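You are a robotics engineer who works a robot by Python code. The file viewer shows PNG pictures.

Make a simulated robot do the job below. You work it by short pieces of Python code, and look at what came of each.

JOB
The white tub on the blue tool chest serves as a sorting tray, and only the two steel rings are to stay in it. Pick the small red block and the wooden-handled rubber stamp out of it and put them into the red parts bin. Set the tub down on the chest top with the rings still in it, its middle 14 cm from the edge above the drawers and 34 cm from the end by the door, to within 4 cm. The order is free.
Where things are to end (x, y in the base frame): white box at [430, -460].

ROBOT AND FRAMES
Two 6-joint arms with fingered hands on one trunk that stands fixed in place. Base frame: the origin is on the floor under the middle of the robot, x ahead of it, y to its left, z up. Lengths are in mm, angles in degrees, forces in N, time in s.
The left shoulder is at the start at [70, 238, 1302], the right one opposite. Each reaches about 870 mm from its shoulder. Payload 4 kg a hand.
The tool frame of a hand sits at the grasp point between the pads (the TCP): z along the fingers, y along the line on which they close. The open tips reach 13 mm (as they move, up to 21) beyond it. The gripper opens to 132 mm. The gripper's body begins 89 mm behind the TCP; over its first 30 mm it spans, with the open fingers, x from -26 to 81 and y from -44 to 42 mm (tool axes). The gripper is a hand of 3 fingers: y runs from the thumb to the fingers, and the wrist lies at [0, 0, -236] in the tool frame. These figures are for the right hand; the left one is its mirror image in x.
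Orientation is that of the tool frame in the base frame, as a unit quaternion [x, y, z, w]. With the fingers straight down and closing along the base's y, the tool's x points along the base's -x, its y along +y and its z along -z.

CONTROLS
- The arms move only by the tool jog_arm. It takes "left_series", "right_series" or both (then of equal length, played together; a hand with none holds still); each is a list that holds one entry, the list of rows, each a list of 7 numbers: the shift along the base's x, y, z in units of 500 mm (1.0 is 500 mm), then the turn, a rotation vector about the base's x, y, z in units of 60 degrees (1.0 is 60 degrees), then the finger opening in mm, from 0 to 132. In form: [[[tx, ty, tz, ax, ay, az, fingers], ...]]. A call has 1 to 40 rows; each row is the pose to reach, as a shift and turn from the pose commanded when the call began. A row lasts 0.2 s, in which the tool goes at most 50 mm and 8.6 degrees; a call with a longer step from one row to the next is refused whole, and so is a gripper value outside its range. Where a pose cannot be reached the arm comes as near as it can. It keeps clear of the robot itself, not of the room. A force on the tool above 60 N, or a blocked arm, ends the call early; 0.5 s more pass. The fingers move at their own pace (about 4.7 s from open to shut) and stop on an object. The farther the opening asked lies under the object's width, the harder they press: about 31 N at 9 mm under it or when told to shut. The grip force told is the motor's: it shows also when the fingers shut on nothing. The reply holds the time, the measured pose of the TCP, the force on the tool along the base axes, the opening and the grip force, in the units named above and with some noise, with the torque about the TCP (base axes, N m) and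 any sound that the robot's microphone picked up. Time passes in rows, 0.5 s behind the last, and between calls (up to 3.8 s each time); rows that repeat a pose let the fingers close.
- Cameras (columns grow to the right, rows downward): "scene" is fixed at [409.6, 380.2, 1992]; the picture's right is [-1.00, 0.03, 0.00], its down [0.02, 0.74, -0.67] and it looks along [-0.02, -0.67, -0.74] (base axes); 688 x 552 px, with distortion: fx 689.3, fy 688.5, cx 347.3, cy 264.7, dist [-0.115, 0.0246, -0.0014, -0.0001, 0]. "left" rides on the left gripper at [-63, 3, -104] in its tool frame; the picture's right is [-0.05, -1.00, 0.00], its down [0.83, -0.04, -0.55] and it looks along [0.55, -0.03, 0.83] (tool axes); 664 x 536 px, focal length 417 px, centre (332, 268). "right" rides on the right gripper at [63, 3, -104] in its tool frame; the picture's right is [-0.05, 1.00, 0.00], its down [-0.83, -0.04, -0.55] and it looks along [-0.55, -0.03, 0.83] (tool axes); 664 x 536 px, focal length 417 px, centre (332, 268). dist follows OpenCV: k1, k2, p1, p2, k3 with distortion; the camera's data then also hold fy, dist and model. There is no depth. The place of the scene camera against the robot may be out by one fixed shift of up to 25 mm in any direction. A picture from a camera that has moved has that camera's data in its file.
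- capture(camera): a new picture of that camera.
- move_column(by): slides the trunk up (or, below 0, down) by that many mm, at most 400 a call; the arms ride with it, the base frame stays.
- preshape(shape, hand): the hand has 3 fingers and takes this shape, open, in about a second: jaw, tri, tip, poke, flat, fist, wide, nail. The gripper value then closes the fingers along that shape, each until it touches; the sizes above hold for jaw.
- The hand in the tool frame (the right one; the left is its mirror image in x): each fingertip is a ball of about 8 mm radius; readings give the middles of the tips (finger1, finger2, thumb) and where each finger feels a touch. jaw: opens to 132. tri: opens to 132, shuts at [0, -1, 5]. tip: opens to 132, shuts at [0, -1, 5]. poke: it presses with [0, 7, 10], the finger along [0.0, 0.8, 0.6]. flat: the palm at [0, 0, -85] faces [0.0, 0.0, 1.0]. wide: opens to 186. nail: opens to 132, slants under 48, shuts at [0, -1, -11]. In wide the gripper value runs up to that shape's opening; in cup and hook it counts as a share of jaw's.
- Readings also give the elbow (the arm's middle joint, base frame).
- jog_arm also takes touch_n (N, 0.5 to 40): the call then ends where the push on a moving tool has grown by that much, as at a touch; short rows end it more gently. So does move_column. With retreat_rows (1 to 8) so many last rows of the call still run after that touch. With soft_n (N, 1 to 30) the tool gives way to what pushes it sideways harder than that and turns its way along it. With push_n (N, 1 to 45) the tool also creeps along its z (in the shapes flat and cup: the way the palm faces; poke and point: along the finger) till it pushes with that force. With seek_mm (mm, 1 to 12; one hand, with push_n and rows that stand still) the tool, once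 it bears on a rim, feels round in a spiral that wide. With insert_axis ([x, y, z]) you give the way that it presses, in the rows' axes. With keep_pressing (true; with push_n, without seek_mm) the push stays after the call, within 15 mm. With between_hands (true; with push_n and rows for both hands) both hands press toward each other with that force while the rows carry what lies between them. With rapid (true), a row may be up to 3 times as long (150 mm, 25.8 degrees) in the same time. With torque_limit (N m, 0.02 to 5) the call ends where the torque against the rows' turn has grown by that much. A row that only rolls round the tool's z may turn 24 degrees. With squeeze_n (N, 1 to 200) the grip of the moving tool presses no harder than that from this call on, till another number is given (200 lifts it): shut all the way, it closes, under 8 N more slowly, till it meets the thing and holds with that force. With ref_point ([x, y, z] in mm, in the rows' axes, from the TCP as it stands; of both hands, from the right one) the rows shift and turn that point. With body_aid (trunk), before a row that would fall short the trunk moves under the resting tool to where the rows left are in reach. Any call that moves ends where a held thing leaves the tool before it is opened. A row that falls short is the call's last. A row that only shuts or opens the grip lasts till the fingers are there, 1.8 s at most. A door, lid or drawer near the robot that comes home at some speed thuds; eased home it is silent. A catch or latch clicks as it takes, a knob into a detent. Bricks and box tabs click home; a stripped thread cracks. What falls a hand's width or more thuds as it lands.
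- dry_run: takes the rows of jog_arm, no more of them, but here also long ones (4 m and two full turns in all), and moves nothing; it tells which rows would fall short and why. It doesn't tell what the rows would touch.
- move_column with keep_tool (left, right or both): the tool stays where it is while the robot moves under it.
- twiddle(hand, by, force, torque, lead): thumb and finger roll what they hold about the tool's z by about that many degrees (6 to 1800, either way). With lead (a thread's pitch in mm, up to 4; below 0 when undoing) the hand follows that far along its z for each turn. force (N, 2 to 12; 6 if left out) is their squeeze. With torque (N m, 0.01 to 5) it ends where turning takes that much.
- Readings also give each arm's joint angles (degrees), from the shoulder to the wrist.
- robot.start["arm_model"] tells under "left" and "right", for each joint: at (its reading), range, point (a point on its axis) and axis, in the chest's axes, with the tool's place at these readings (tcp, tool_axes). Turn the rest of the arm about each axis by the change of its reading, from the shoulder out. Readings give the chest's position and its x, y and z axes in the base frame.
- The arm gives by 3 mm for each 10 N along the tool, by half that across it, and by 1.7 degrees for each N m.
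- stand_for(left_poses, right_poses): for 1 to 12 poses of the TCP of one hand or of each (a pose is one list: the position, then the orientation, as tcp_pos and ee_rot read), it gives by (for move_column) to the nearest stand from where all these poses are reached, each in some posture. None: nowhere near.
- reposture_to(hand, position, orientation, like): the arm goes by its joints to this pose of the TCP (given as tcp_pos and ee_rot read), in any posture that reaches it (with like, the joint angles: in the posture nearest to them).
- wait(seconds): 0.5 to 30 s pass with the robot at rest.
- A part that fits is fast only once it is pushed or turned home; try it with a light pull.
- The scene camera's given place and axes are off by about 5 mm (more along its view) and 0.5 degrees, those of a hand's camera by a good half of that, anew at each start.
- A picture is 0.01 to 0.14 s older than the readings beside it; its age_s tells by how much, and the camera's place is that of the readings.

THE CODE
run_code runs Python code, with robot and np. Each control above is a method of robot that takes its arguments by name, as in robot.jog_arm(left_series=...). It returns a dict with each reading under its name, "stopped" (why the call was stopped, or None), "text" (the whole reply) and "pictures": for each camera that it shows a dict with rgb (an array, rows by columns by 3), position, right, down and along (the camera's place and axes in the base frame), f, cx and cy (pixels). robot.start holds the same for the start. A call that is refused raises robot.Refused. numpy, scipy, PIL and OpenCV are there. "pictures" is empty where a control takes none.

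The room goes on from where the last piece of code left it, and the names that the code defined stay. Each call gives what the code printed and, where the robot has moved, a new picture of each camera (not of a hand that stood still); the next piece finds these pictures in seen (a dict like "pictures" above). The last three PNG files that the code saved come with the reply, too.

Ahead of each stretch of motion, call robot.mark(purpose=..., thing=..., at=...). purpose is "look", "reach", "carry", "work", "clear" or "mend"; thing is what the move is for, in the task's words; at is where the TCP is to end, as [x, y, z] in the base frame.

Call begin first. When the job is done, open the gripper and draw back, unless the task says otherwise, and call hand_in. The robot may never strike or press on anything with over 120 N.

Request:
begin()

```text
The code runs in /workdir/runs/start0.
time: 0.0
left_tcp_pos: [313.7, 325.9, 1178.0]
left_ee_rot: [0.0, 1.0, 0.0, -0.001]
left_ft_force: [-0.1, -0.1, -0.3]
left_wrist_torque: [-0.04, -0.01, -0.01]
left_grip_width: 132.0
left_finger_force: 0.1
left_shape: jaw
left_fingertips: [[-11.8, 74.1, 4.4], [12.1, 74.2, 4.9], [0.5, -75.0, 4.1]]
left_joint angles: [13.0, 122.1, 0.0, 138.4, -58.2, 76.2, -49.3]
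left_elbow: [62.0, 507.0, 1474.7]
right_tcp_pos: [260.8, -364.9, 1275.7]
right_ee_rot: [-0.001, 1.0, 0.0, -0.001]
right_ft_force: [0.2, 1.3, 0.4]
right_wrist_torque: [-0.01, -0.01, 0.03]
right_grip_width: 131.9
right_finger_force: 0.1
right_shape: jaw
right_fingertips: [[12.1, 75.1, 5.3], [-12.0, 73.2, 5.6], [0.1, -75.2, 3.9]]
right_joint angles: [42.8, 101.5, 0.0, 132.5, -51.8, 113.7, 136.3]
right_elbow: [47.0, -552.3, 1373.5]
trunk travel left (down, up): [-748.0, 192.0]
chest position: [2.5, 0.6, 1302.0]
chest axes: [[1.0, -0.0002, -0.0011], [0.0002, 1.0, 0.0002], [0.0011, -0.0002, 1.0]]
at 0 s; pictures: scene, right, left
```

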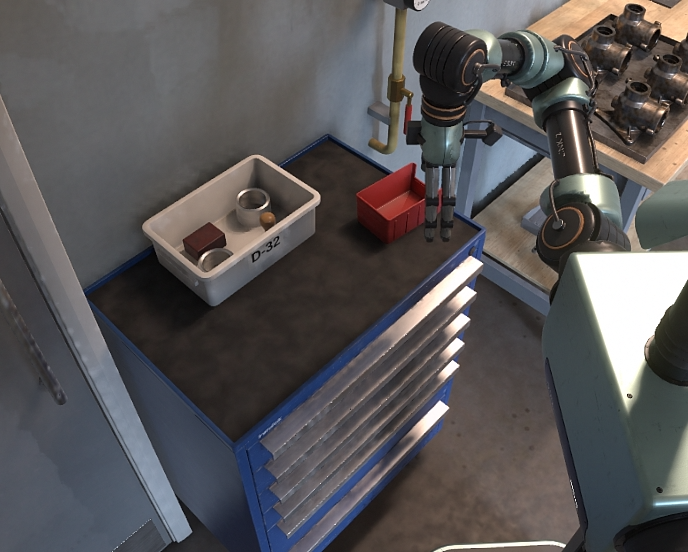

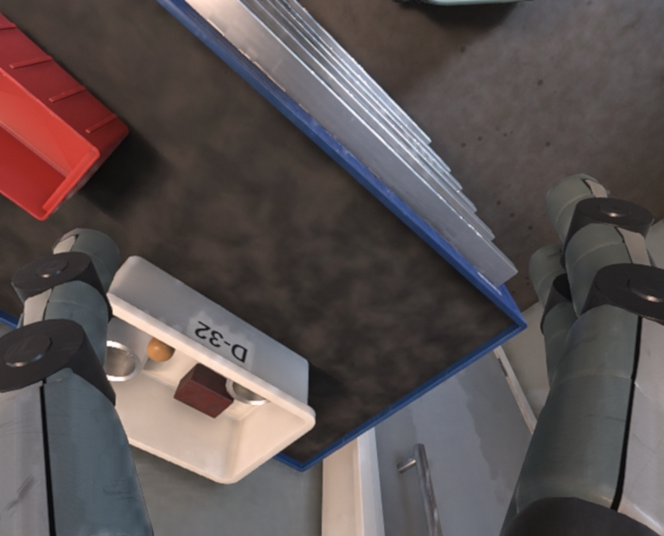

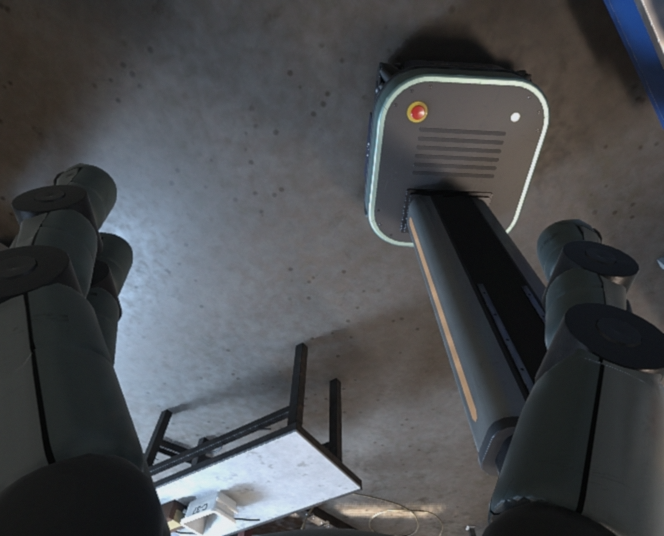

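```python
import numpy as np, cv2
from PIL import Image
S=robot.start
print(S.keys())
for k,p in S['pictures'].items():
    print(k,{a:(b if a!='rgb' else b.shape) for a,b in p.items()})
print(S['arm_model'])
def crop(p,box,sc,name):
    im=Image.fromarray(p['rgb']).crop(box)
    im=im.resize((im.width*sc,im.height*sc),Image.BICUBIC); im.save(name)
crop(S['pictures']['scene'],(130,140,340,320),5,'a.png')
crop(S['pictures']['right'],(80,240,340,500),4,'b.png')
crop(S['pictures']['scene'],(330,130,500,280),6,'c.png')
```

```text
dict_keys(['stopped', 'text', 'time', 'left_tcp_pos', 'left_ee_rot', 'left_ft_force', 'left_wrist_torque', 'left_grip_width', 'left_finger_force', 'left_shape', 'left_fingertips', 'left_joint angles', 'left_elbow', 'right_tcp_pos', 'right_ee_rot', 'right_ft_force', 'right_wrist_torque', 'right_grip_width', 'right_finger_force', 'right_shape', 'right_fingertips', 'right_joint angles', 'right_elbow', 'trunk travel left (down, up)', 'chest position', 'chest axes', 'pictures', 'arm_model'])
scene {'position': array([ 409.6,  380.2, 1992. ]), 'right': array([-0.9996,  0.0271,  0.    ]), 'down': array([ 0.0202,  0.7444, -0.6675]), 'along': array([-0.0181, -0.6672, -0.7446]), 'f': 689.3, 'cx': 347.3, 'cy': 264.7, 'fy': 688.5, 'dist': array([-1.15e-01,  2.46e-02, -1.40e-03, -1.00e-04,  0.00e+00]), 'model': 'radial', 'age_s': 0.058, 'rgb': (552, 688, 3)}
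right {'position': array([ 198.4, -362.2, 1380.7]), 'right': array([ 0.0507,  0.9987, -0.0021]), 'down': array([ 0.8317, -0.0411,  0.5538]), 'along': array([ 0.553 , -0.0298, -0.8327]), 'f': 417.3, 'cx': 332.0, 'cy': 268.0, 'age_s': 0.045, 'rgb': (536, 664, 3)}
left {'position': array([ 376.1,  329.7, 1282.4]), 'right': array([ 5.320e-02, -9.986e-01,  4.000e-04]), 'down': array([-0.8298, -0.044 ,  0.5563]), 'along': array([-0.5555, -0.0298, -0.831 ]), 'f': 417.3, 'cx': 332.0, 'cy': 268.0, 'age_s': 0.039, 'rgb': (536, 664, 3)}
{'left': {'at': [12.99, 122.13, 0.0, 138.37, -58.16, 76.23, -49.33], 'range': [[-66.0, 170.0], [-23.0, 147.0], [0.0, 0.0], [2.0, 144.0], [-164.0, 164.0], [-115.0, 115.0], [-172.0, 172.0]], 'point': [[68.6, 168.1, 0.5], [68.6, 237.9, 0.5], [57.1, 319.3, 50.3], [59.3, 509.4, 173.2], [153.0, 462.3, 164.7], [311.1, 326.5, 113.8], [311.2, 326.5, 58.8]], 'axis': [[0.0, -1.0, 0.0002], [0.9742, 0.0, 0.2259], [0.0, 0.0, 0.0], [0.1913, 0.5317, -0.8251], [-0.7369, 0.6331, 0.2371], [0.6517, 0.7584, 0.0005], [-0.001, 0.0002, 1.0]], 'slides': [False, False, False, False, False, False, False], 'tcp': [311.4, 326.4, -122.6], 'tool_axes': [[-1.0, 0.0, -0.001], [0.0, 1.0, -0.0002], [0.001, -0.0002, -1.0]]}, 'right': {'at': [42.81, 101.49, 0.0, 132.52, -51.83, 113.74, 136.3], 'range': [[-66.0, 170.0], [-23.0, 147.0], [0.0, 0.0], [2.0, 144.0], [-164.0, 164.0], [-115.0, 115.0], [-172.0, 172.0]], 'point': [[68.6, -167.7, 0.5], [68.6, -237.5, 0.5], [55.6, -331.7, 14.6], [47.1, -551.6, 67.7], [122.7, -506.3, 125.4], [258.2, -364.2, 211.8], [258.3, -364.3, 156.8]], 'axis': [[0.0, -1.0, 0.0002], [-0.7328, -0.0001, -0.6804], [0.0, 0.0, 0.0], [-0.6668, 0.1993, 0.7181], [0.6317, 0.6624, 0.4027], [-0.7229, 0.6909, -0.0024], [0.0018, -0.0016, -1.0]], 'slides': [False, False, False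, False, False, False, False], 'tcp': [258.6, -364.6, -24.6], 'tool_axes': [[-1.0, 0.0, -0.0018], [0.0, 1.0, -0.0016], [0.0018, -0.0016, -1.0]]}}
at 0 s; pictures: a.png, b.png, c.png
```

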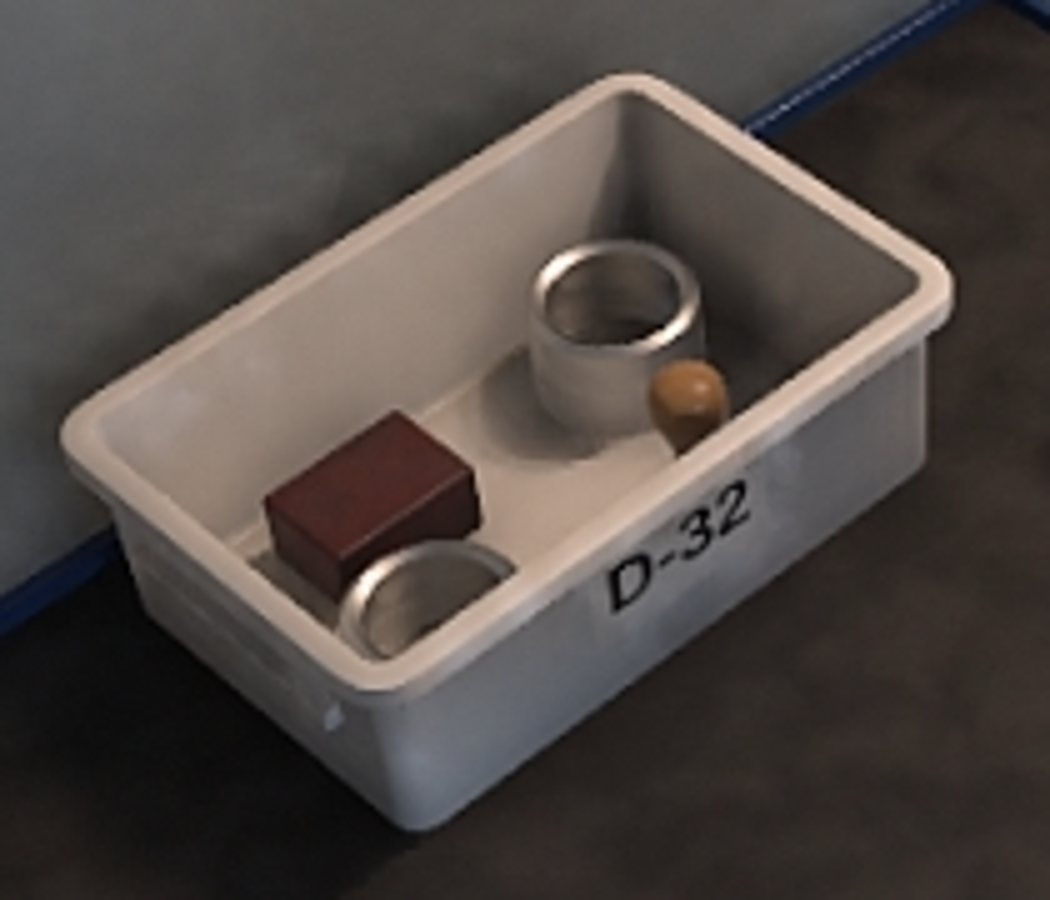

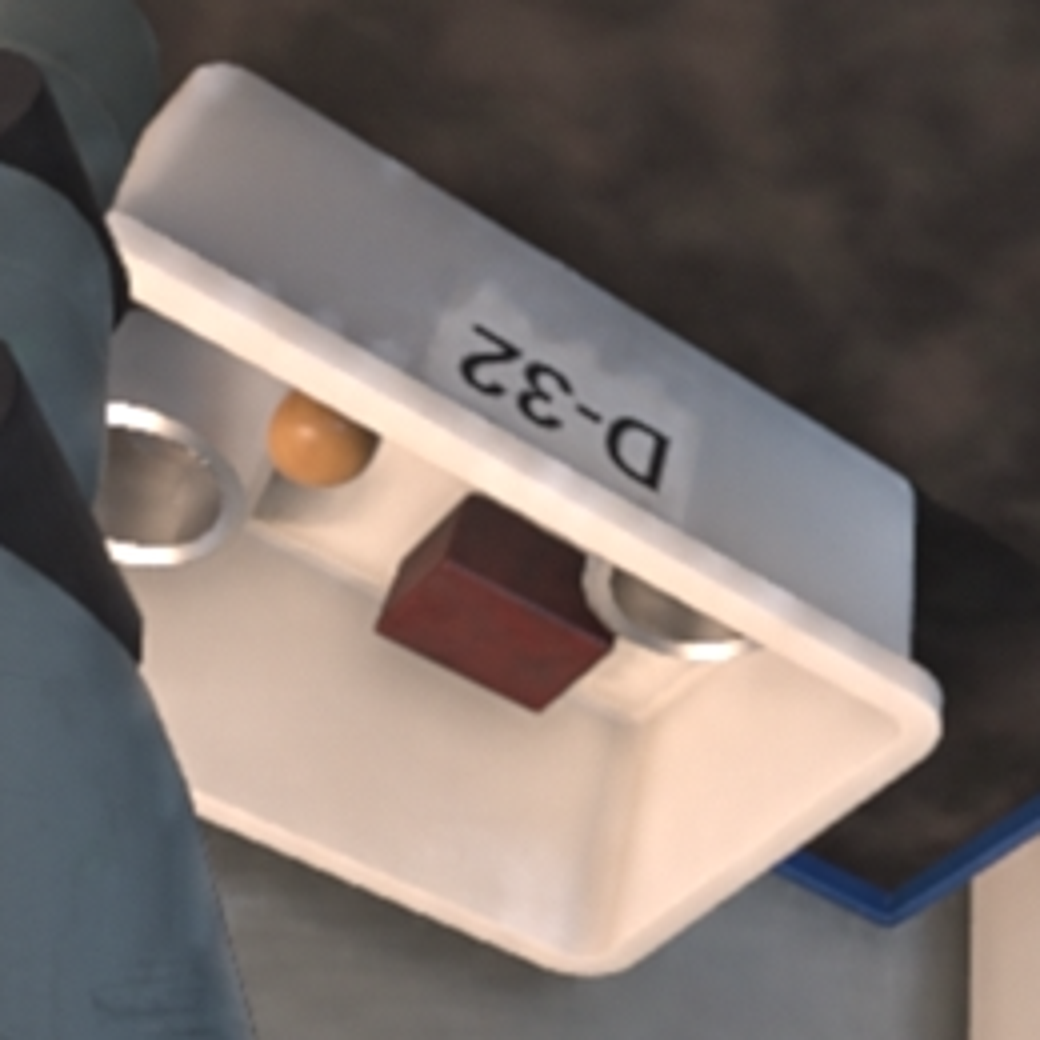

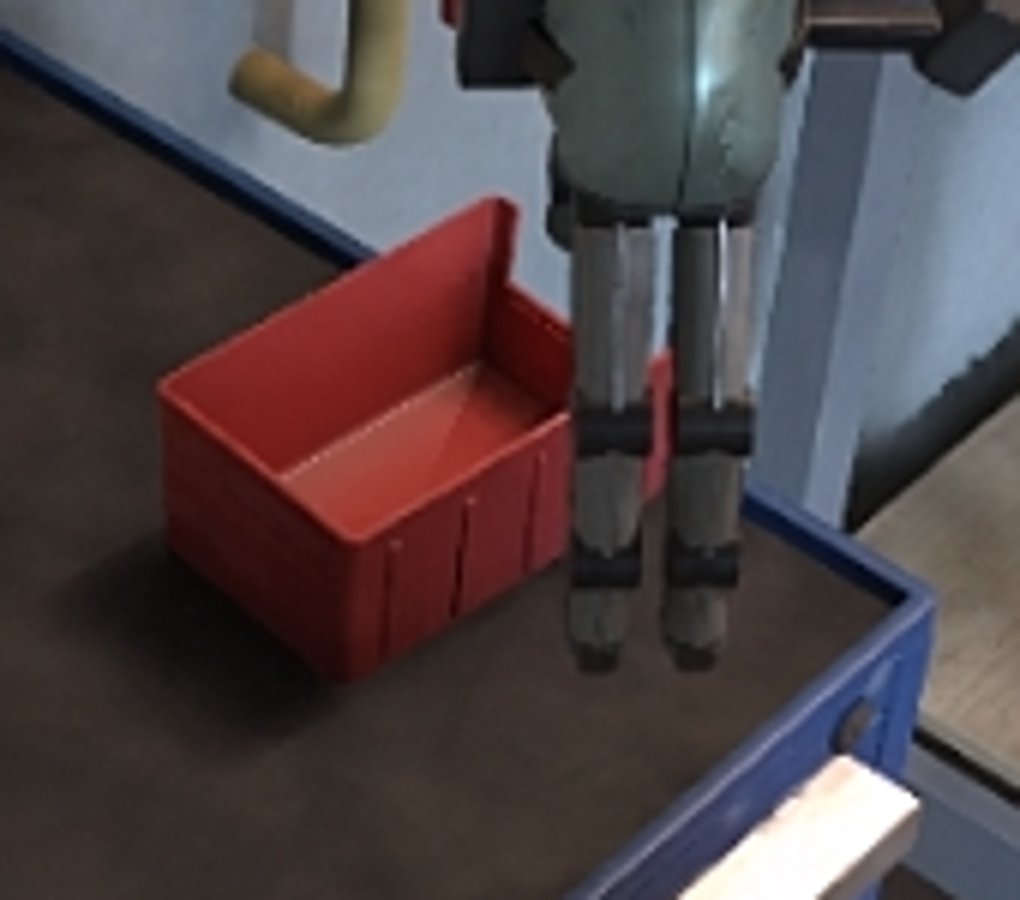

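```python
def ray(p,uv):
    u,v=uv
    if 'dist' in p:
        K=np.array([[p['f'],0,p['cx']],[0,p['fy'],p['cy']],[0,0,1]])
        x,y=cv2.undistortPointsIter(np.array([[[u,v]]],float),K,np.array(p['dist']),None,None,(3,50,1e-9))[0,0]
    else:
        x,y=(u-p['cx'])/p['f'],(v-p['cy'])/p['f']
    d=x*np.array(p['right'])+y*np.array(p['down'])+np.array(p['along'])
    return np.array(p['position'],float),d/np.linalg.norm(d)
def proj(p,X):
    X=np.atleast_2d(np.array(X,float))-p['position']
    R=np.array([p['right'],p['down'],p['along']]); c=X@R.T
    K=np.array([[p['f'],0,p['cx']],[0,p.get('fy',p['f']),p['cy']],[0,0,1]])
    return cv2.projectPoints(c,np.zeros(3),np.zeros(3),K,np.array(p.get('dist',np.zeros(5))))[0][:,0]
def onz(p,uv,z):
    o,d=ray(p,uv); return o+d*(z-o[2])/d[2]
def tri(*pairs):
    A=np.zeros((3,3));b=np.zeros(3);rs=[]
    for p,uv in pairs:
        o,d=ray(p,uv);M=np.eye(3)-np.outer(d,d);A+=M;b+=M@o;rs.append((o,M))
    X=np.linalg.solve(A,b)
    return X.round(1),[round(float(np.linalg.norm(M@(X-o))),1) for o,M in rs]
np.set_printoptions(suppress=True,precision=2,linewidth=150)
s0=S['pictures']['scene'];r0=S['pictures']['right']
A=lambda x,y:(130+x/5-.5,140+y/5-.5)
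B=lambda x,y:(80+x/4-.5,240+y/4-.5)
C=lambda x,y:(330+x/6-.5,130+y/6-.5)
print('corner front door',tri((s0,(235,447)),(r0,(526,325))))
print('corner back door',tri((s0,(83,292)),(r0,(302,470))))
print('stamp knob',tri((s0,A(688,398)),(r0,B(320,437))))
print('block c1',tri((s0,A(265,497)),(r0,B(540,712))))
print('block c2',tri((s0,A(397,410)),(r0,B(376,628))))
print('block c3',tri((s0,A(473,472)),(r0,B(447,562))))
print('block c4',tri((s0,A(339,560)),(r0,B(612,645))))
print('tub rim near door front',tri((s0,A(378,685)),(r0,B(938,730))))
print('tub rim near door back',tri((s0,A(65,432)),(r0,B(595,972))))
print('ring top',tri((s0,A(616,297)),(r0,B(140,485))))
print('bin top corner',tri((s0,C(355,542)),(r0,(98,153))))
print('bin top corner2',tri((s0,C(160,388)),(r0,(42,218))))
print('bin bottom corner',tri((s0,C(345,682)),(r0,(128,130))))
print('tub bottom corner',tri((s0,A(415,830)),(r0,B(912,485))))
print('tips', proj(s0,np.array(S['right_tcp_pos'])+np.array([[-12,75,-5],[12,73,-5],[0,-75,-4]])))
crop(r0,(440,250,600,400),6,'a.png')
crop(s0,(200,400,300,500),8,'b.png')
crop(s0,(400,150,500,260),8,'c.png')
```

```text
corner front door (array([ 572.5, -135.1,  976.4]), [5.4, 5.4])
corner back door (array([ 891.8, -457. ,  979. ]), [10.6, 10.6])
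stamp knob (array([ 537.7, -587.3, 1036.7]), [10.5, 10.5])
block c1 (array([ 707.7, -566.5, 1005.7]), [11.5, 11.5])
block c2 (array([ 660.5, -614.8, 1004.8]), [11.7, 11.7])
block c3 (array([ 626.1, -579.9, 1005.7]), [10.1, 10.1])
block c4 (array([ 674.1, -533.8, 1003.9]), [11.0, 11.0])
tub rim near door front (array([ 635. , -412.7, 1070.2]), [9.7, 9.7])
tub rim near door back (array([ 772.3, -545.8, 1065.4]), [10.8, 10.8])
ring top (array([ 573.1, -662.5, 1019.5]), [12.4, 12.4])
bin top corner (array([ 299.9, -555.9, 1063.9]), [8.3, 8.3])
bin top corner2 (array([ 359.9, -639.9, 1050.1]), [11.0, 11.0])
bin bottom corner (array([ 299.9, -557.9,  998.7]), [7.6, 7.6])
tub bottom corner (array([ 636.5, -426.4,  969.7]), [11.0, 11.0])
tips [[446.62 250.34]
 [429.86 249.65]
 [427.35 180.81]]
at 0 s; pictures: a.png, b.png, c.png
```

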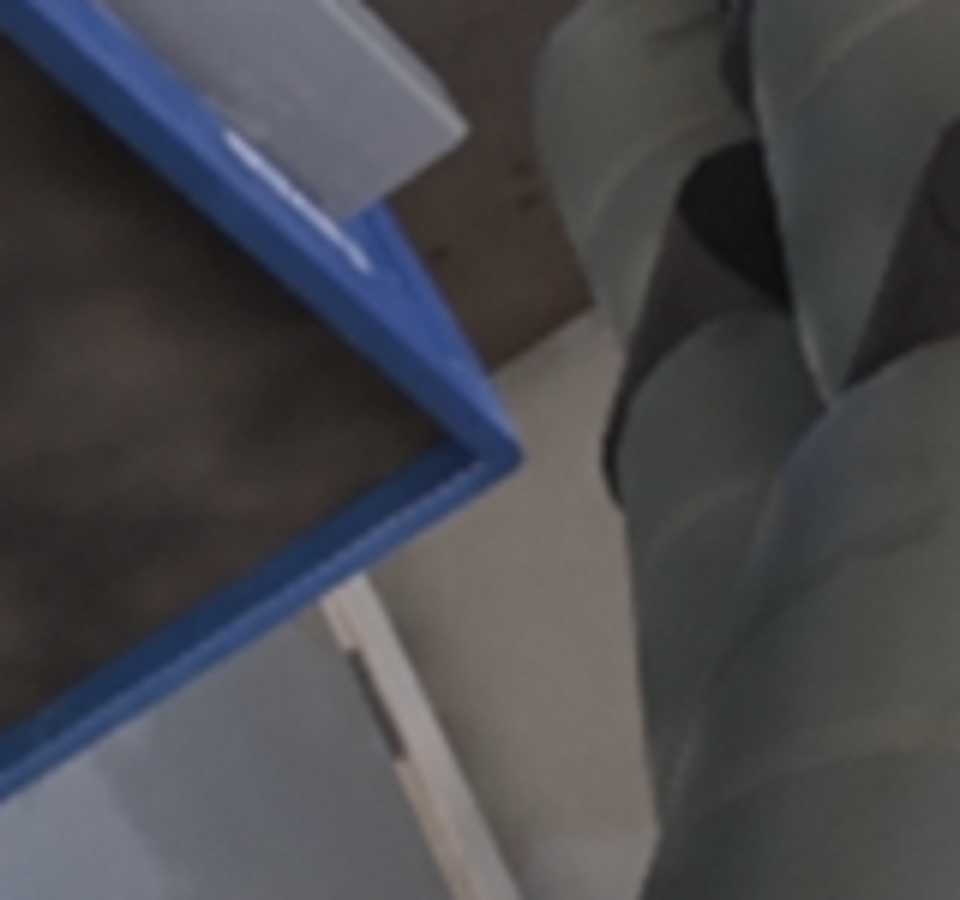

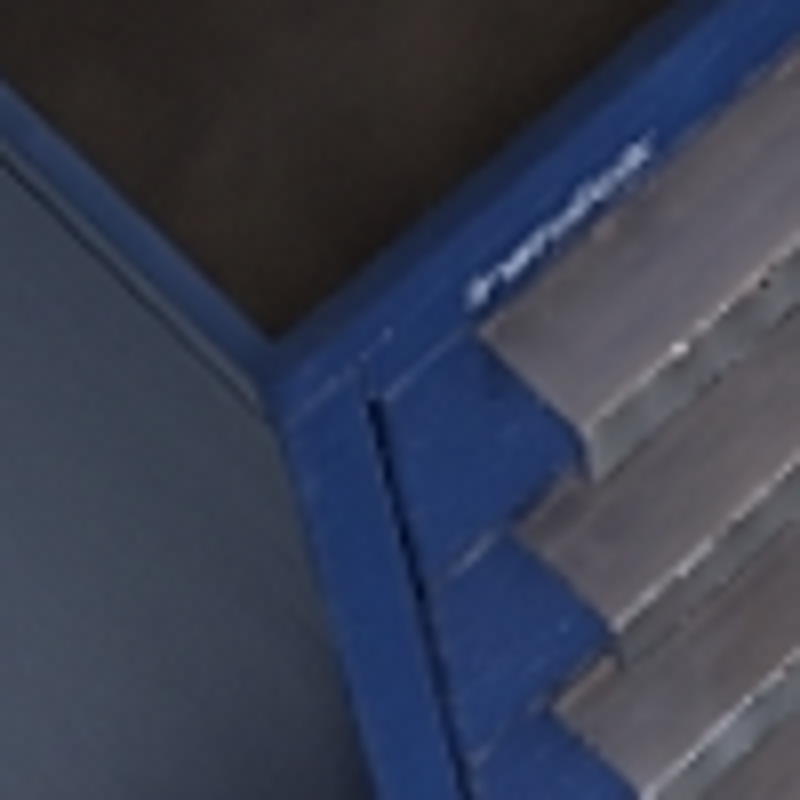

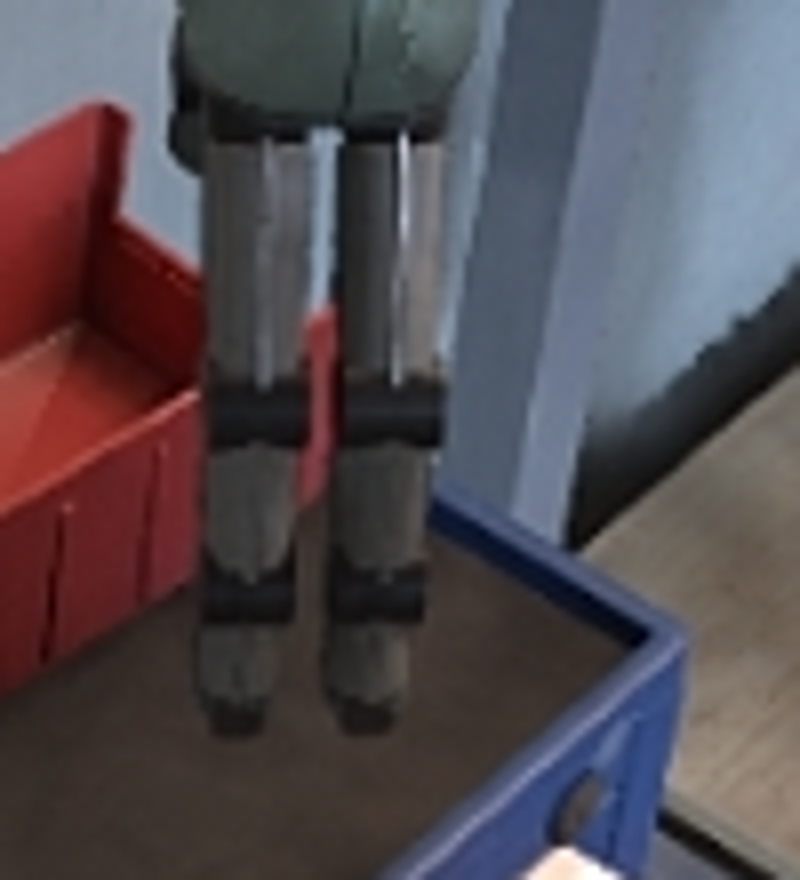

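```python
from scipy.optimize import least_squares
from scipy.spatial.transform import Rotation as Rot
def adj(p,t,w=(0,0,0)):
    q=dict(p);R=Rot.from_rotvec(np.radians(w)).as_matrix()
    q['position']=np.array(p['position'])+np.array(t)
    for k in('right','down','along'):q[k]=R@np.array(p[k])
    return q
pairs={'cf':((233.5,446),(526.5,325.5)),'cb':((83,292),(302,471)),'knob':(A(688,398),B(320,437)),
'b1':(A(265,497),B(540,712)),'b2':(A(397,410),B(376,628)),'b3':(A(473,472),B(447,562)),'b4':(A(339,560),B(612,645)),
'ring':(A(616,297),B(140,485)),'bin1':(C(355,542),(98,153)),'bin2':(C(160,388),(42,218)),'bin3':(C(345,682),(128,130)),
'handle':((200+583/8-.5,400+428/8-.5),(440+468/6-.5,250+130/6-.5))}
tips=np.array(S['right_tcp_pos'])+np.array([[-12,75,-5],[12,73,-5]])
tipuv=np.array([[445.3,235.8],[429.3,235.8]])
def res(x):
    s=adj(s0,x[:3],x[3:6]);r=adj(r0,x[6:9],x[9:12]);o=[]
    for a,b in pairs.values():
        o1,d1=ray(s,a);o2,d2=ray(r,b);n=np.cross(d1,d2);o.append((o1-o2)@n/np.linalg.norm(n)/2)
    o+=list((proj(s,tips)-tipuv).ravel()/1.5)
    o+=list(x[:3]/15)+list(x[3:6]/.4)+list(x[6:9]/2.5)+list(x[9:12]/.3)
    return o
f=least_squares(res,np.zeros(12),diff_step=None,x_scale=1,method='lm',max_nfev=2000);print(f.x,np.array(res(f.x)))
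SX=f.x
s=adj(s0,SX[:3],SX[3:6]);r=adj(r0,SX[6:9],SX[9:12])
for k,(a,b) in pairs.items():print(k,tri((s,a),(r,b)))
print('tub rim near door front',tri((s,A(378,685)),(r,B(938,730))))
print('tub rim near door back',tri((s,A(65,432)),(r,B(595,972))))
print('tub bottom corner',tri((s,A(415,830)),(r,B(912,485))))
```

```text
[ -2.8    8.04 -12.29   0.35  -0.07   0.07  -1.22   0.11   0.31  -0.09   0.07  -0.04] [ 0.07 -0.55 -0.43  0.51  0.46 -0.79  0.32  0.91 -0.47  0.14 -0.17 -0.14  0.51  0.27 -0.05 -0.19 -0.19  0.54 -0.82  0.87 -0.19  0.17 -0.49  0.05
  0.13 -0.3   0.23 -0.13]
cf (array([ 578.3, -125.7,  962.3]), [0.1, 0.1])
cb (array([ 896.5, -452.1,  966.6]), [0.6, 0.6])
knob (array([ 541.6, -587.1, 1019.7]), [0.4, 0.4])
b1 (array([ 712. , -564. ,  990.8]), [0.5, 0.5])
b2 (array([ 664.5, -613.2,  989.4]), [0.5, 0.5])
b3 (array([ 630.5, -578.5,  989.5]), [0.8, 0.8])
b4 (array([ 678.8, -531.4,  988.3]), [0.3, 0.3])
ring (array([ 576.5, -662.2, 1003.4]), [0.9, 0.9])
bin1 (array([ 302.2, -569.9, 1028.1]), [0.5, 0.5])
bin2 (array([ 362.8, -648.7, 1024.5]), [0.1, 0.1])
bin3 (array([ 302.2, -573.4,  957.2]), [0.2, 0.2])
handle (array([ 519.6, -133.3,  919.9]), [0.1, 0.1])
tub rim near door front (array([ 639.3, -408.2, 1056.2]), [0.2, 0.2])
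tub rim near door back (array([ 775.4, -541.8, 1053. ]), [0.2, 0.2])
tub bottom corner (array([ 642.4, -423.1,  951.8]), [1.5, 1.5])
at 0 s; pictures: none, as the robot has not moved
```

```python
for n,uv in dict(fl=A(378,690),bl=A(60,432),br=A(628,68),fr=A(955,280)).items():print('rim',n,onz(s,uv,1054))
for n,uv in dict(fl=A(378,660),bl=A(100,432),br=A(628,92),fr=A(920,283)).items():print('rim in',n,onz(s,uv,1054))
for n,uv in dict(fl=(233.5,446),bl=(83,292),br=(328,134),fr=(485.5,228.5)).items():print('chest',n,onz(s,uv,964))
for n,uv in dict(a=C(355,542),b=C(160,388),c=C(500,198),d=C(668,352)).items():print('bin',n,onz(s,uv,1027))
def ortho(p,z,x0,x1,y0,y1,sc=1,name=None,grid=50):
    xs=np.arange(x0,x1,1/sc);ys=np.arange(y1,y0,-1/sc)
    X,Y=np.meshgrid(xs,ys);P=np.stack([X.ravel(),Y.ravel(),np.full(X.size,z)],1)
    R=np.array([p['right'],p['down'],p['along']]);c=(P-p['position'])@R.T
    x=c[:,0]/c[:,2];y=c[:,1]/c[:,2]
    if 'dist' in p:
        k1,k2,p1,p2,_=p['dist'];r2=x*x+y*y;k=1+k1*r2+k2*r2*r2
        x,y=x*k+2*p1*x*y+p2*(r2+2*x*x),y*k+p1*(r2+2*y*y)+2*p2*x*y
    u=(x*p['f']+p['cx']).reshape(X.shape).astype('f');v=(y*p.get('fy',p['f'])+p['cy']).reshape(X.shape).astype('f')
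    im=cv2.remap(p['rgb'],u,v,cv2.INTER_CUBIC);ov=im.copy()
    for g in range(int(np.ceil(x0/grid))*grid,x1,grid):
        cv2.line(ov,(int((g-x0)*sc),0),(int((g-x0)*sc),im.shape[0]),(0,255,0),1);cv2.putText(im,str(g),(int((g-x0)*sc)+2,12),0,.4,(255,255,0));cv2.putText(ov,str(g),(int((g-x0)*sc)+2,12),0,.4,(255,255,0))
    for g in range(int(np.ceil(y0/grid))*grid,y1,grid):
        cv2.line(ov,(0,int((y1-g)*sc)),(im.shape[1],int((y1-g)*sc)),(0,255,0),1)
        for i in(im,ov):cv2.putText(i,str(g),(2,int((y1-g)*sc)-2),0,.4,(255,255,0))
    im=cv2.addWeighted(im,.75,ov,.25,0)
    if name:Image.fromarray(im).save(name)
    return im
ortho(s,960,50,1000,-1000,-50,1,'a.png');ortho(s,1054,400,850,-800,-350,2,'b.png');
Image.fromarray(s0['rgb']).resize((1376,1104),Image.BICUBIC).save('c.png')
```

```text
rim fl [ 639.5  -407.48 1054.  ]
rim bl [ 776.84 -540.53 1054.  ]
rim br [ 572.52 -750.44 1054.  ]
rim fr [ 434.66 -614.89 1054.  ]
rim in fl [ 641.06 -421.63 1054.  ]
rim in bl [ 761.26 -540.05 1054.  ]
rim in br [ 571.48 -734.65 1054.  ]
rim in fr [ 448.44 -613.55 1054.  ]
chest fl [ 578.09 -124.91  964.  ]
chest bl [ 897.44 -453.59  964.  ]
chest br [ 419.68 -927.12  964.  ]
chest fr [  95.48 -603.33  964.  ]
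bin a [ 301.87 -570.41 1027.  ]
bin b [ 363.   -646.14 1027.  ]
bin c [ 238.7  -742.57 1027.  ]
bin d [ 188.44 -659.97 1027.  ]
at 0 s; pictures: a.png, b.png, c.png
```

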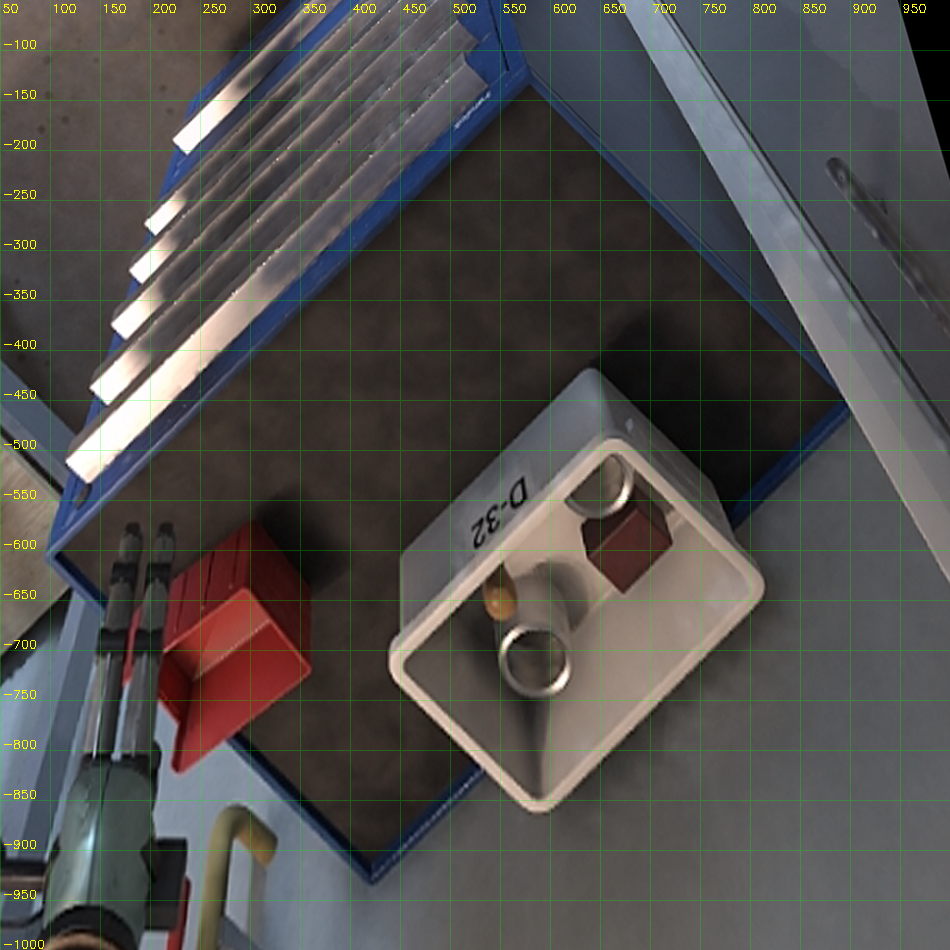

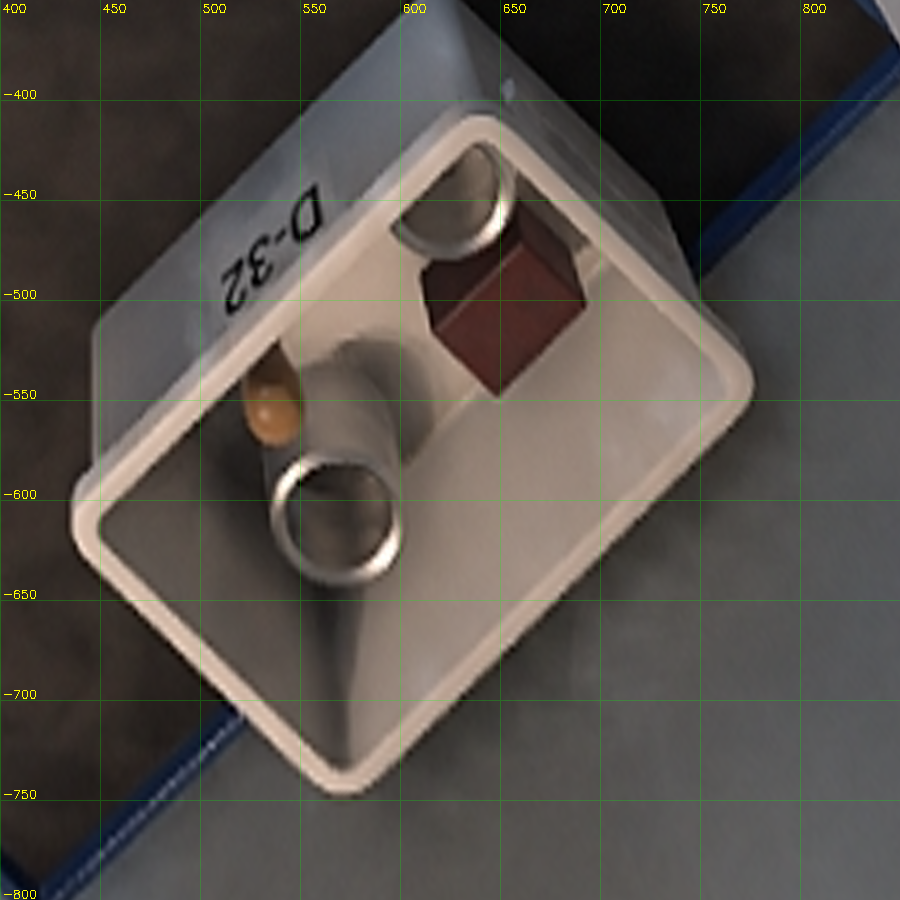

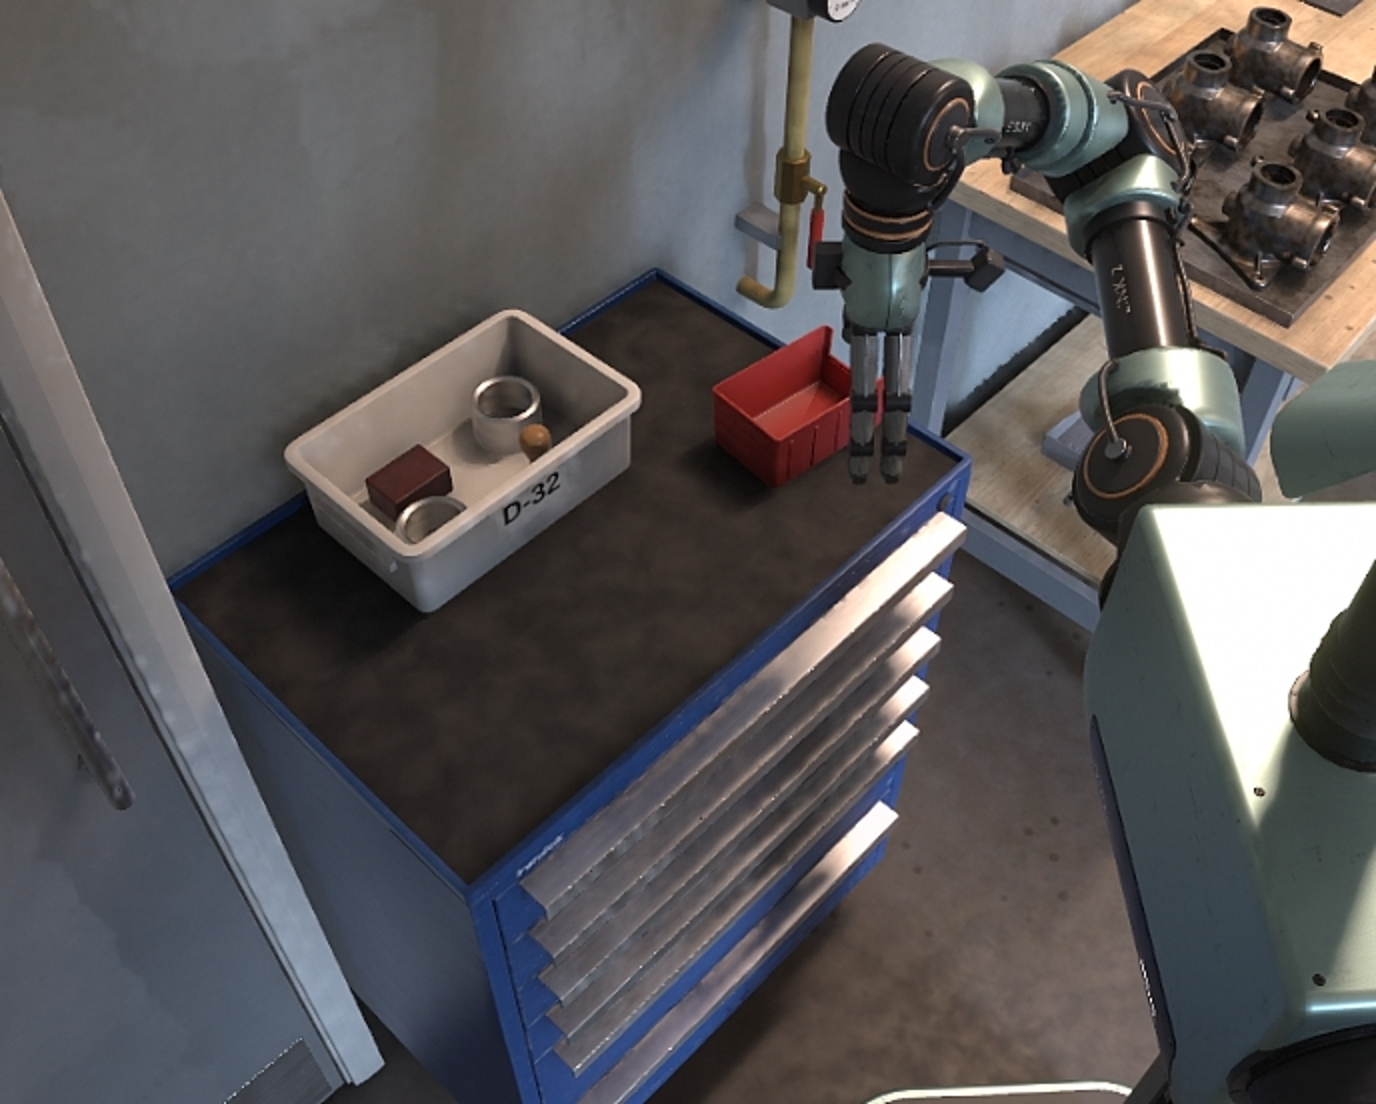

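```python
from scipy.spatial.transform import Slerp
from scipy.interpolate import PchipInterpolator
O=np.array([578,-125,0.]);U=np.array([-.710,-.704,0]);U/=np.linalg.norm(U);V=np.array([-U[1],U[0],0]);Z=np.array([0,0,1.])
W=lambda u,v,z:O+u*U+v*V+z*Z
UV=lambda P:np.array([(P-O)@U,(P-O)@V,P[2]]).round(1)
def ori(yaz,tilt_y=0,tilt_x=0):
    # yaz: azimuth of tool y; tilt_y>0: fingers swing toward tool -x ; tilt_x>0: fingers swing toward tool -y
    y=np.array([np.cos(np.radians(yaz)),np.sin(np.radians(yaz)),0]);z=-Z;x=np.cross(y,z)
    return Rot.from_matrix(np.array([x,y,z]).T)*Rot.from_euler('y',-tilt_y,degrees=True)*Rot.from_euler('x',tilt_x,degrees=True)
cmd=dict(p=np.array(S['right_tcp_pos'],float),R=Rot.from_quat(S['right_ee_rot']),g=132.)
def torows(poses):
    return [[list(map(float,list((p-cmd['p'])/500)+list(np.degrees((R*cmd['R'].inv()).as_rotvec())/60)+[g])) for p,R,g in poses]]
def path(wps,step=40,astep=7,blend=40,ramp=3):
    # wps: (p,R,g[,step]); corners rounded, speed eased in and out
    pts=[(cmd['p'],cmd['R'],cmd['g'])]+[w[:3] for w in wps];st=[w[3] if len(w)>3 else step for w in wps]
    T=[0]
    for a,b,s_ in zip(pts,pts[1:],st):
        T.append(T[-1]+max(np.linalg.norm(b[0]-a[0])/s_,np.degrees((b[1]*a[1].inv()).magnitude())/astep,abs(b[2]-a[2])/5.5,.3))
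    T=np.array(T);P=np.array([p[0] for p in pts]);G=[p[2] for p in pts];sl=Slerp(T,Rot.concatenate([p[1] for p in pts]))
    n=int(np.ceil(T[-1]+ramp));out=[]
    for i in range(1,n+1):
        t=np.clip(i*(T[-1]+ramp)/n-np.linspace(0,ramp,21),0,T[-1])
        p=np.array([np.interp(t,T,P[:,k]).mean() for k in range(3)])
        out.append((p,sl(t).mean(),float(np.interp(t[0],T,G))))
    return out
def brief(r):
    for k in('stopped','time','right_tcp_pos','right_ee_rot','right_ft_force','right_wrist_torque','right_grip_width','right_finger_force','right_fingertips','right_joint angles'):print(k,r.get(k))
def go(poses,**kw):
    global last
    r=robot.jog_arm(right_series=torows(poses),**kw);last=r
    if r['stopped']:cmd.update(p=np.array(r['right_tcp_pos'],float),R=Rot.from_quat(r['right_ee_rot']),g=poses[-1][2])
    else:cmd.update(p=poses[-1][0],R=poses[-1][1],g=poses[-1][2])
    print(r['text']);return r
AM=S['arm_model']['right']
def fk(q,chest=np.array(S['chest position'])):
    R=Rot.identity();t=np.zeros(3);pts=[]
    for i in range(7):
        a=np.array(AM['axis'][i]);p=np.array(AM['point'][i]);pts.append(R.apply(p)+t+chest)
        Ri=Rot.from_rotvec(a*np.radians(q[i]-AM['at'][i]));t=t+R.apply(p-Ri.apply(p));R=R*Ri
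    return R.apply(AM['tcp'])+t+chest,R*Rot.from_matrix(np.array(AM['tool_axes']).T),pts
def ik(p,R,q0):
    idx=[0,1,3,4,5,6]
    def f(x):
        q=np.zeros(7);q[idx]=x;P,Q,_=fk(q);return np.r_[P-p,300*(Q*R.inv()).as_rotvec()]
    o=least_squares(f,np.array(q0)[idx]);q=np.zeros(7);q[idx]=o.x;return q,np.linalg.norm(o.fun)
def sim(poses,q,every=3):
    for i,(p,R,g) in enumerate(poses):
        q,e=ik(p,R,q)
        if i%every==0 or i==len(poses)-1:print(i,p.round(),q.round(),round(e,1),'elbow',fk(q)[2][3].round())
    return q
print(UV(np.array([671.5,-571.8,989])),UV(np.array([605.5,-578.3,0])),W(340,140,0))
for tl in(16,18,20,22):
    ps=path([(W(285,305,1160),ori(45,6),120),(W(248,383,1070),ori(45,tl),84),(W(248,383,974),ori(45,tl),84)])
    print(tl,len(ps),robot.dry_run(right_series=torows(ps))['text'])
    if tl==20:sim(ps,S['right_joint angles'])
```

```text
[248.2 383.1 989. ] [299.6 341.3   0. ] [ 435.14 -463.81    0.  ]
16 22 right hand would fall short: row 14, 15, 16, 17, 18, 19, 20, 21, 22 (row 14: joint 2 at its end (1 is at the shoulder); short by 20.0 mm and 1.0 degrees; another posture of the arm reaches the last pose; with body_aid the robot looks for a place from which the rows are in reach)
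right fingertips at the last pose, as now bent (base frame): [[716.0, -512.0, 967.0], [732.0, -528.0, 974.0], [618.0, -625.0, 972.0]]
18 22 right hand would fall short: row 14, 15, 16, 17, 18, 19, 20, 21, 22 (row 14: joint 2 at its end (1 is at the shoulder); short by 20.0 mm and 2.0 degrees; another posture of the arm reaches the last pose; with body_aid the robot looks for a place from which the rows are in reach)
right fingertips at the last pose, as now bent (base frame): [[716.0, -512.0, 967.0], [732.0, -528.0, 974.0], [619.0, -625.0, 972.0]]
20 22 right hand would fall short: row 14, 15, 16, 17, 18, 19, 20, 21, 22 (row 14: joint 2 at its end (1 is at the shoulder); short by 20.0 mm and 2.0 degrees; another posture of the arm reaches the last pose; with body_aid the robot looks for a place from which the rows are in reach)
right fingertips at the last pose, as now bent (base frame): [[717.0, -513.0, 966.0], [732.0, -529.0, 975.0], [619.0, -625.0, 972.0]]
0 [ 267. -368. 1274.] [ 43.  97.   0. 132. -54. 117. 139.] 0.0 elbow [  65. -555. 1352.]
3 [ 343. -409. 1247.] [ 22. 112.   0. 121. -62.  97. 130.] 0.0 elbow [  55. -535. 1424.]
6 [ 443. -463. 1212.] [ -6. 130.   0. 102. -54.  74. 125.] 0.0 elbow [ 121. -484. 1503.]
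9 [ 543. -517. 1177.] [-32. 142.   0.  76. -37.  65. 120.] 0.0 elbow [ 230. -436. 1500.]
12 [ 610. -549. 1139.] [-50. 147.   0.  56. -26.  62. 118.] 0.0 elbow [ 296. -412. 1452.]
15 [ 646. -562. 1098.] [-59. 149.   0.  51. -25.  54. 118.] 0.0 elbow [ 321. -402. 1419.]
18 [ 671. -571. 1031.] [-70. 151.   0.  44. -21.  45. 118.] 0.0 elbow [ 344. -394. 1368.]
21 [ 672. -572.  974.] [-79. 152.   0.  39. -16.  42. 116.] 0.0 elbow [ 354. -389. 1326.]
22 22 right hand would fall short: row 14, 15, 16, 17, 18, 19, 20, 21, 22 (row 14: joint 2 at its end (1 is at the shoulder); short by 11.0 mm and 1.0 degrees; another posture of the arm reaches the last pose; with body_aid the robot looks for a place from which the rows are in reach)
right fingertips at the last pose, as now bent (base frame): [[717.0, -513.0, 966.0], [732.0, -529.0, 975.0], [619.0, -625.0, 972.0]]
at 0 s; pictures: scene
```

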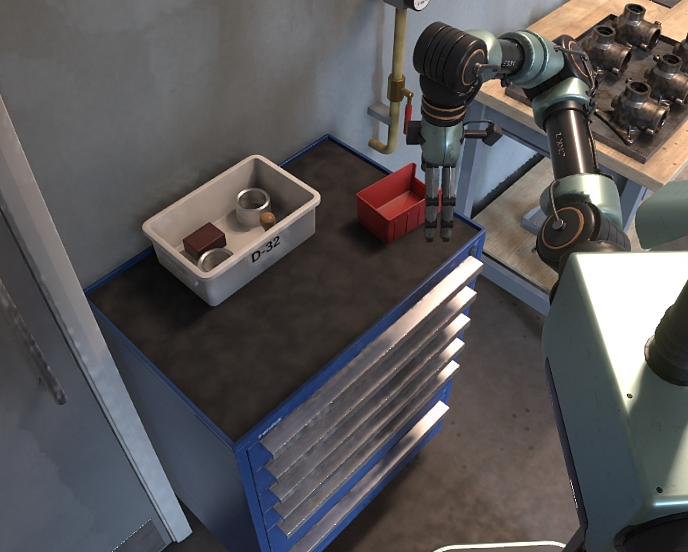

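```python
rng=np.random.default_rng(0);LIM=np.array(AM['range'])
def allik(p,R):
    out=[]
    for _ in range(30):
        q,e=ik(p,R,rng.uniform(LIM[:,0],LIM[:,1]));q=(q+180)%360-180
        if e<1 and q[3]>0 and q[5]>0 and not any(np.abs(q-o).max()<2 for o in out):out.append(q)
    return out
K={'stamp':(W(351,302,1020),ori(45)),'block now':(W(248,383,974),ori(45,20)),'tub':(W(300,247,1010),ori(135)),'tub end':(W(340,44,1010),ori(135)),
'block after':(W(288,180,974),ori(45)),'bin':(np.array([270,-657,975.]),ori(38)),'bin hi':(np.array([270,-657,1130.]),ori(38)),'bin stamp':(np.array([270,-657,1025.]),ori(38))}
for k,(p,R) in K.items():
    for q in allik(p,R):print(k,q.round(),'ok' if np.all((q>=LIM[:,0])&(q<=LIM[:,1])) else 'NO',fk(q)[2][3].round())
```

```text
stamp [  48.   42.    0.   57. -151.  111.  112.] ok [ 268. -453. 1168.]
stamp [-60. 138.   0.  57. -23.  59. 109.] ok [ 290. -453. 1396.]
block now [  57.   28.    0.   39. -173.   81.  113.] NO [ 324. -389. 1174.]
block now [-79. 152.   0.  39. -16.  42. 116.] NO [ 354. -389. 1326.]
tub [  40.   39.    0.   74. -148.  116.   34.] NO [ 254. -438. 1129.]
tub [-53. 141.   0.  74. -29.  50.  32.] ok [ 290. -438. 1427.]
tub end [-11.  90.   0. 126. -96.  81.  82.] ok [ 100. -557. 1297.]
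block after [  26.   39.    0.   90. -141.  116.  135.] NO [ 207. -438. 1091.]
block after [-50. 141.   0.  90. -39.  39. 135.] ok [ 282. -438. 1439.]
at 0 s; pictures: none, as the robot has not moved
```

```python
def allik(p,R,n=24,qs=None):
    out=[]
    for _ in range(n):
        q,e=ik(p,R,rng.uniform(LIM[:,0],LIM[:,1]));q=(q+180)%360-180
        if q[3]>0 and q[5]>0 and not any(np.abs(q-o).max()<3 for o,_ in out):out.append((q,e))
    return out
def show(k,p,R):
    for q,e in allik(p,R):print(k,q.round(),round(e,1),'ok' if np.all((q>=LIM[:,0])&(q<=LIM[:,1])) else 'NO',fk(q)[2][3].round())
for k in('bin','bin hi','tub end'):show(k,*K[k])
for k in K:
    print(k,robot.dry_run(right_series=torows(path([(*K[k],100)])))['text'].split('\n')[0])
```

```text
bin [-22.  90.   0.  67. -80.  79. 117.] 82.4 ok [  99. -557. 1291.]
bin hi [ 14.  90.   0.  66. -95. 113. 117.] 89.9 ok [ 100. -557. 1310.]
tub end [-11.  90.   0. 126. -96.  81.  82.] 0.5 ok [ 100. -557. 1297.]
stamp right hand would fall short: row 2, 3, 4, 5, 6, 7, 8 (row 2: joint 5 at its end (1 is at the shoulder); short by 18.0 mm and 2.0 degrees; another posture of the arm reaches the last pose; with body_aid the robot looks for a place from which the rows are in reach)
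block now right hand would fall short: row 3, 4, 14, 15, 16, 17 (row 3: joint 5 at its end (1 is at the shoulder); short by 32.0 mm and 3.0 degrees; another posture of the arm reaches the last pose; with body_aid the robot looks for a place from which the rows are in reach)
tub right hand would fall short: row 3, 4, 5 (row 3: joint 5 at its end (1 is at the shoulder); short by 30.0 mm and 3.0 degrees; another posture of the arm reaches the last pose; with body_aid the robot looks for a place from which the rows are in reach)
tub end right hand would fall short: row 2, 3, 4, 5, 6, 7, 8, 9, 10, 11 (row 2: joint 5 at its end (1 is at the shoulder); short by 17.0 mm and 3.0 degrees; another posture of the arm reaches the last pose; with body_aid the robot looks for a place from which the rows are in reach)
block after right hand would fall short: row 2, 3, 4, 5, 6, 7 (row 2: joint 5 at its end (1 is at the shoulder); short by 10.0 mm and 1.0 degrees; another posture of the arm reaches the last pose; with body_aid the robot looks for a place from which the rows are in reach)
bin right hand would fall short: row 1, 2, 3, 4, 5, 6, 7, 8, 9, 10, 11, 12, 13, 14 (row 1: joint 5 at its end (1 is at the shoulder); short by 5.0 mm and 1.0 degrees; no clear posture reaches the last pose from here; it does with the tool turned by [4.0, 30.0, 0.0] degrees about the base axes; with body_aid the robot looks for a place from which the rows are in reach)
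bin hi right hand would fall short: row 1, 2, 3, 4, 5, 6, 7, 8, 9, 10, 11, 12 (row 1: joint 5 at its end (1 is at the shoulder); short by 4.0 mm and 1.0 degrees; no clear posture reaches the last pose from here; with body_aid the robot looks for a place from which the rows are in reach)
bin stamp right hand would fall short: row 1, 2, 3, 4, 5, 6, 7, 8, 9, 10, 11, 12, 13 (row 1: joint 5 at its end (1 is at the shoulder); short by 5.0 mm and 1.0 degrees; no clear posture reaches the last pose from here; with body_aid the robot looks for a place from which the rows are in reach)
at 0 s; pictures: scene
```

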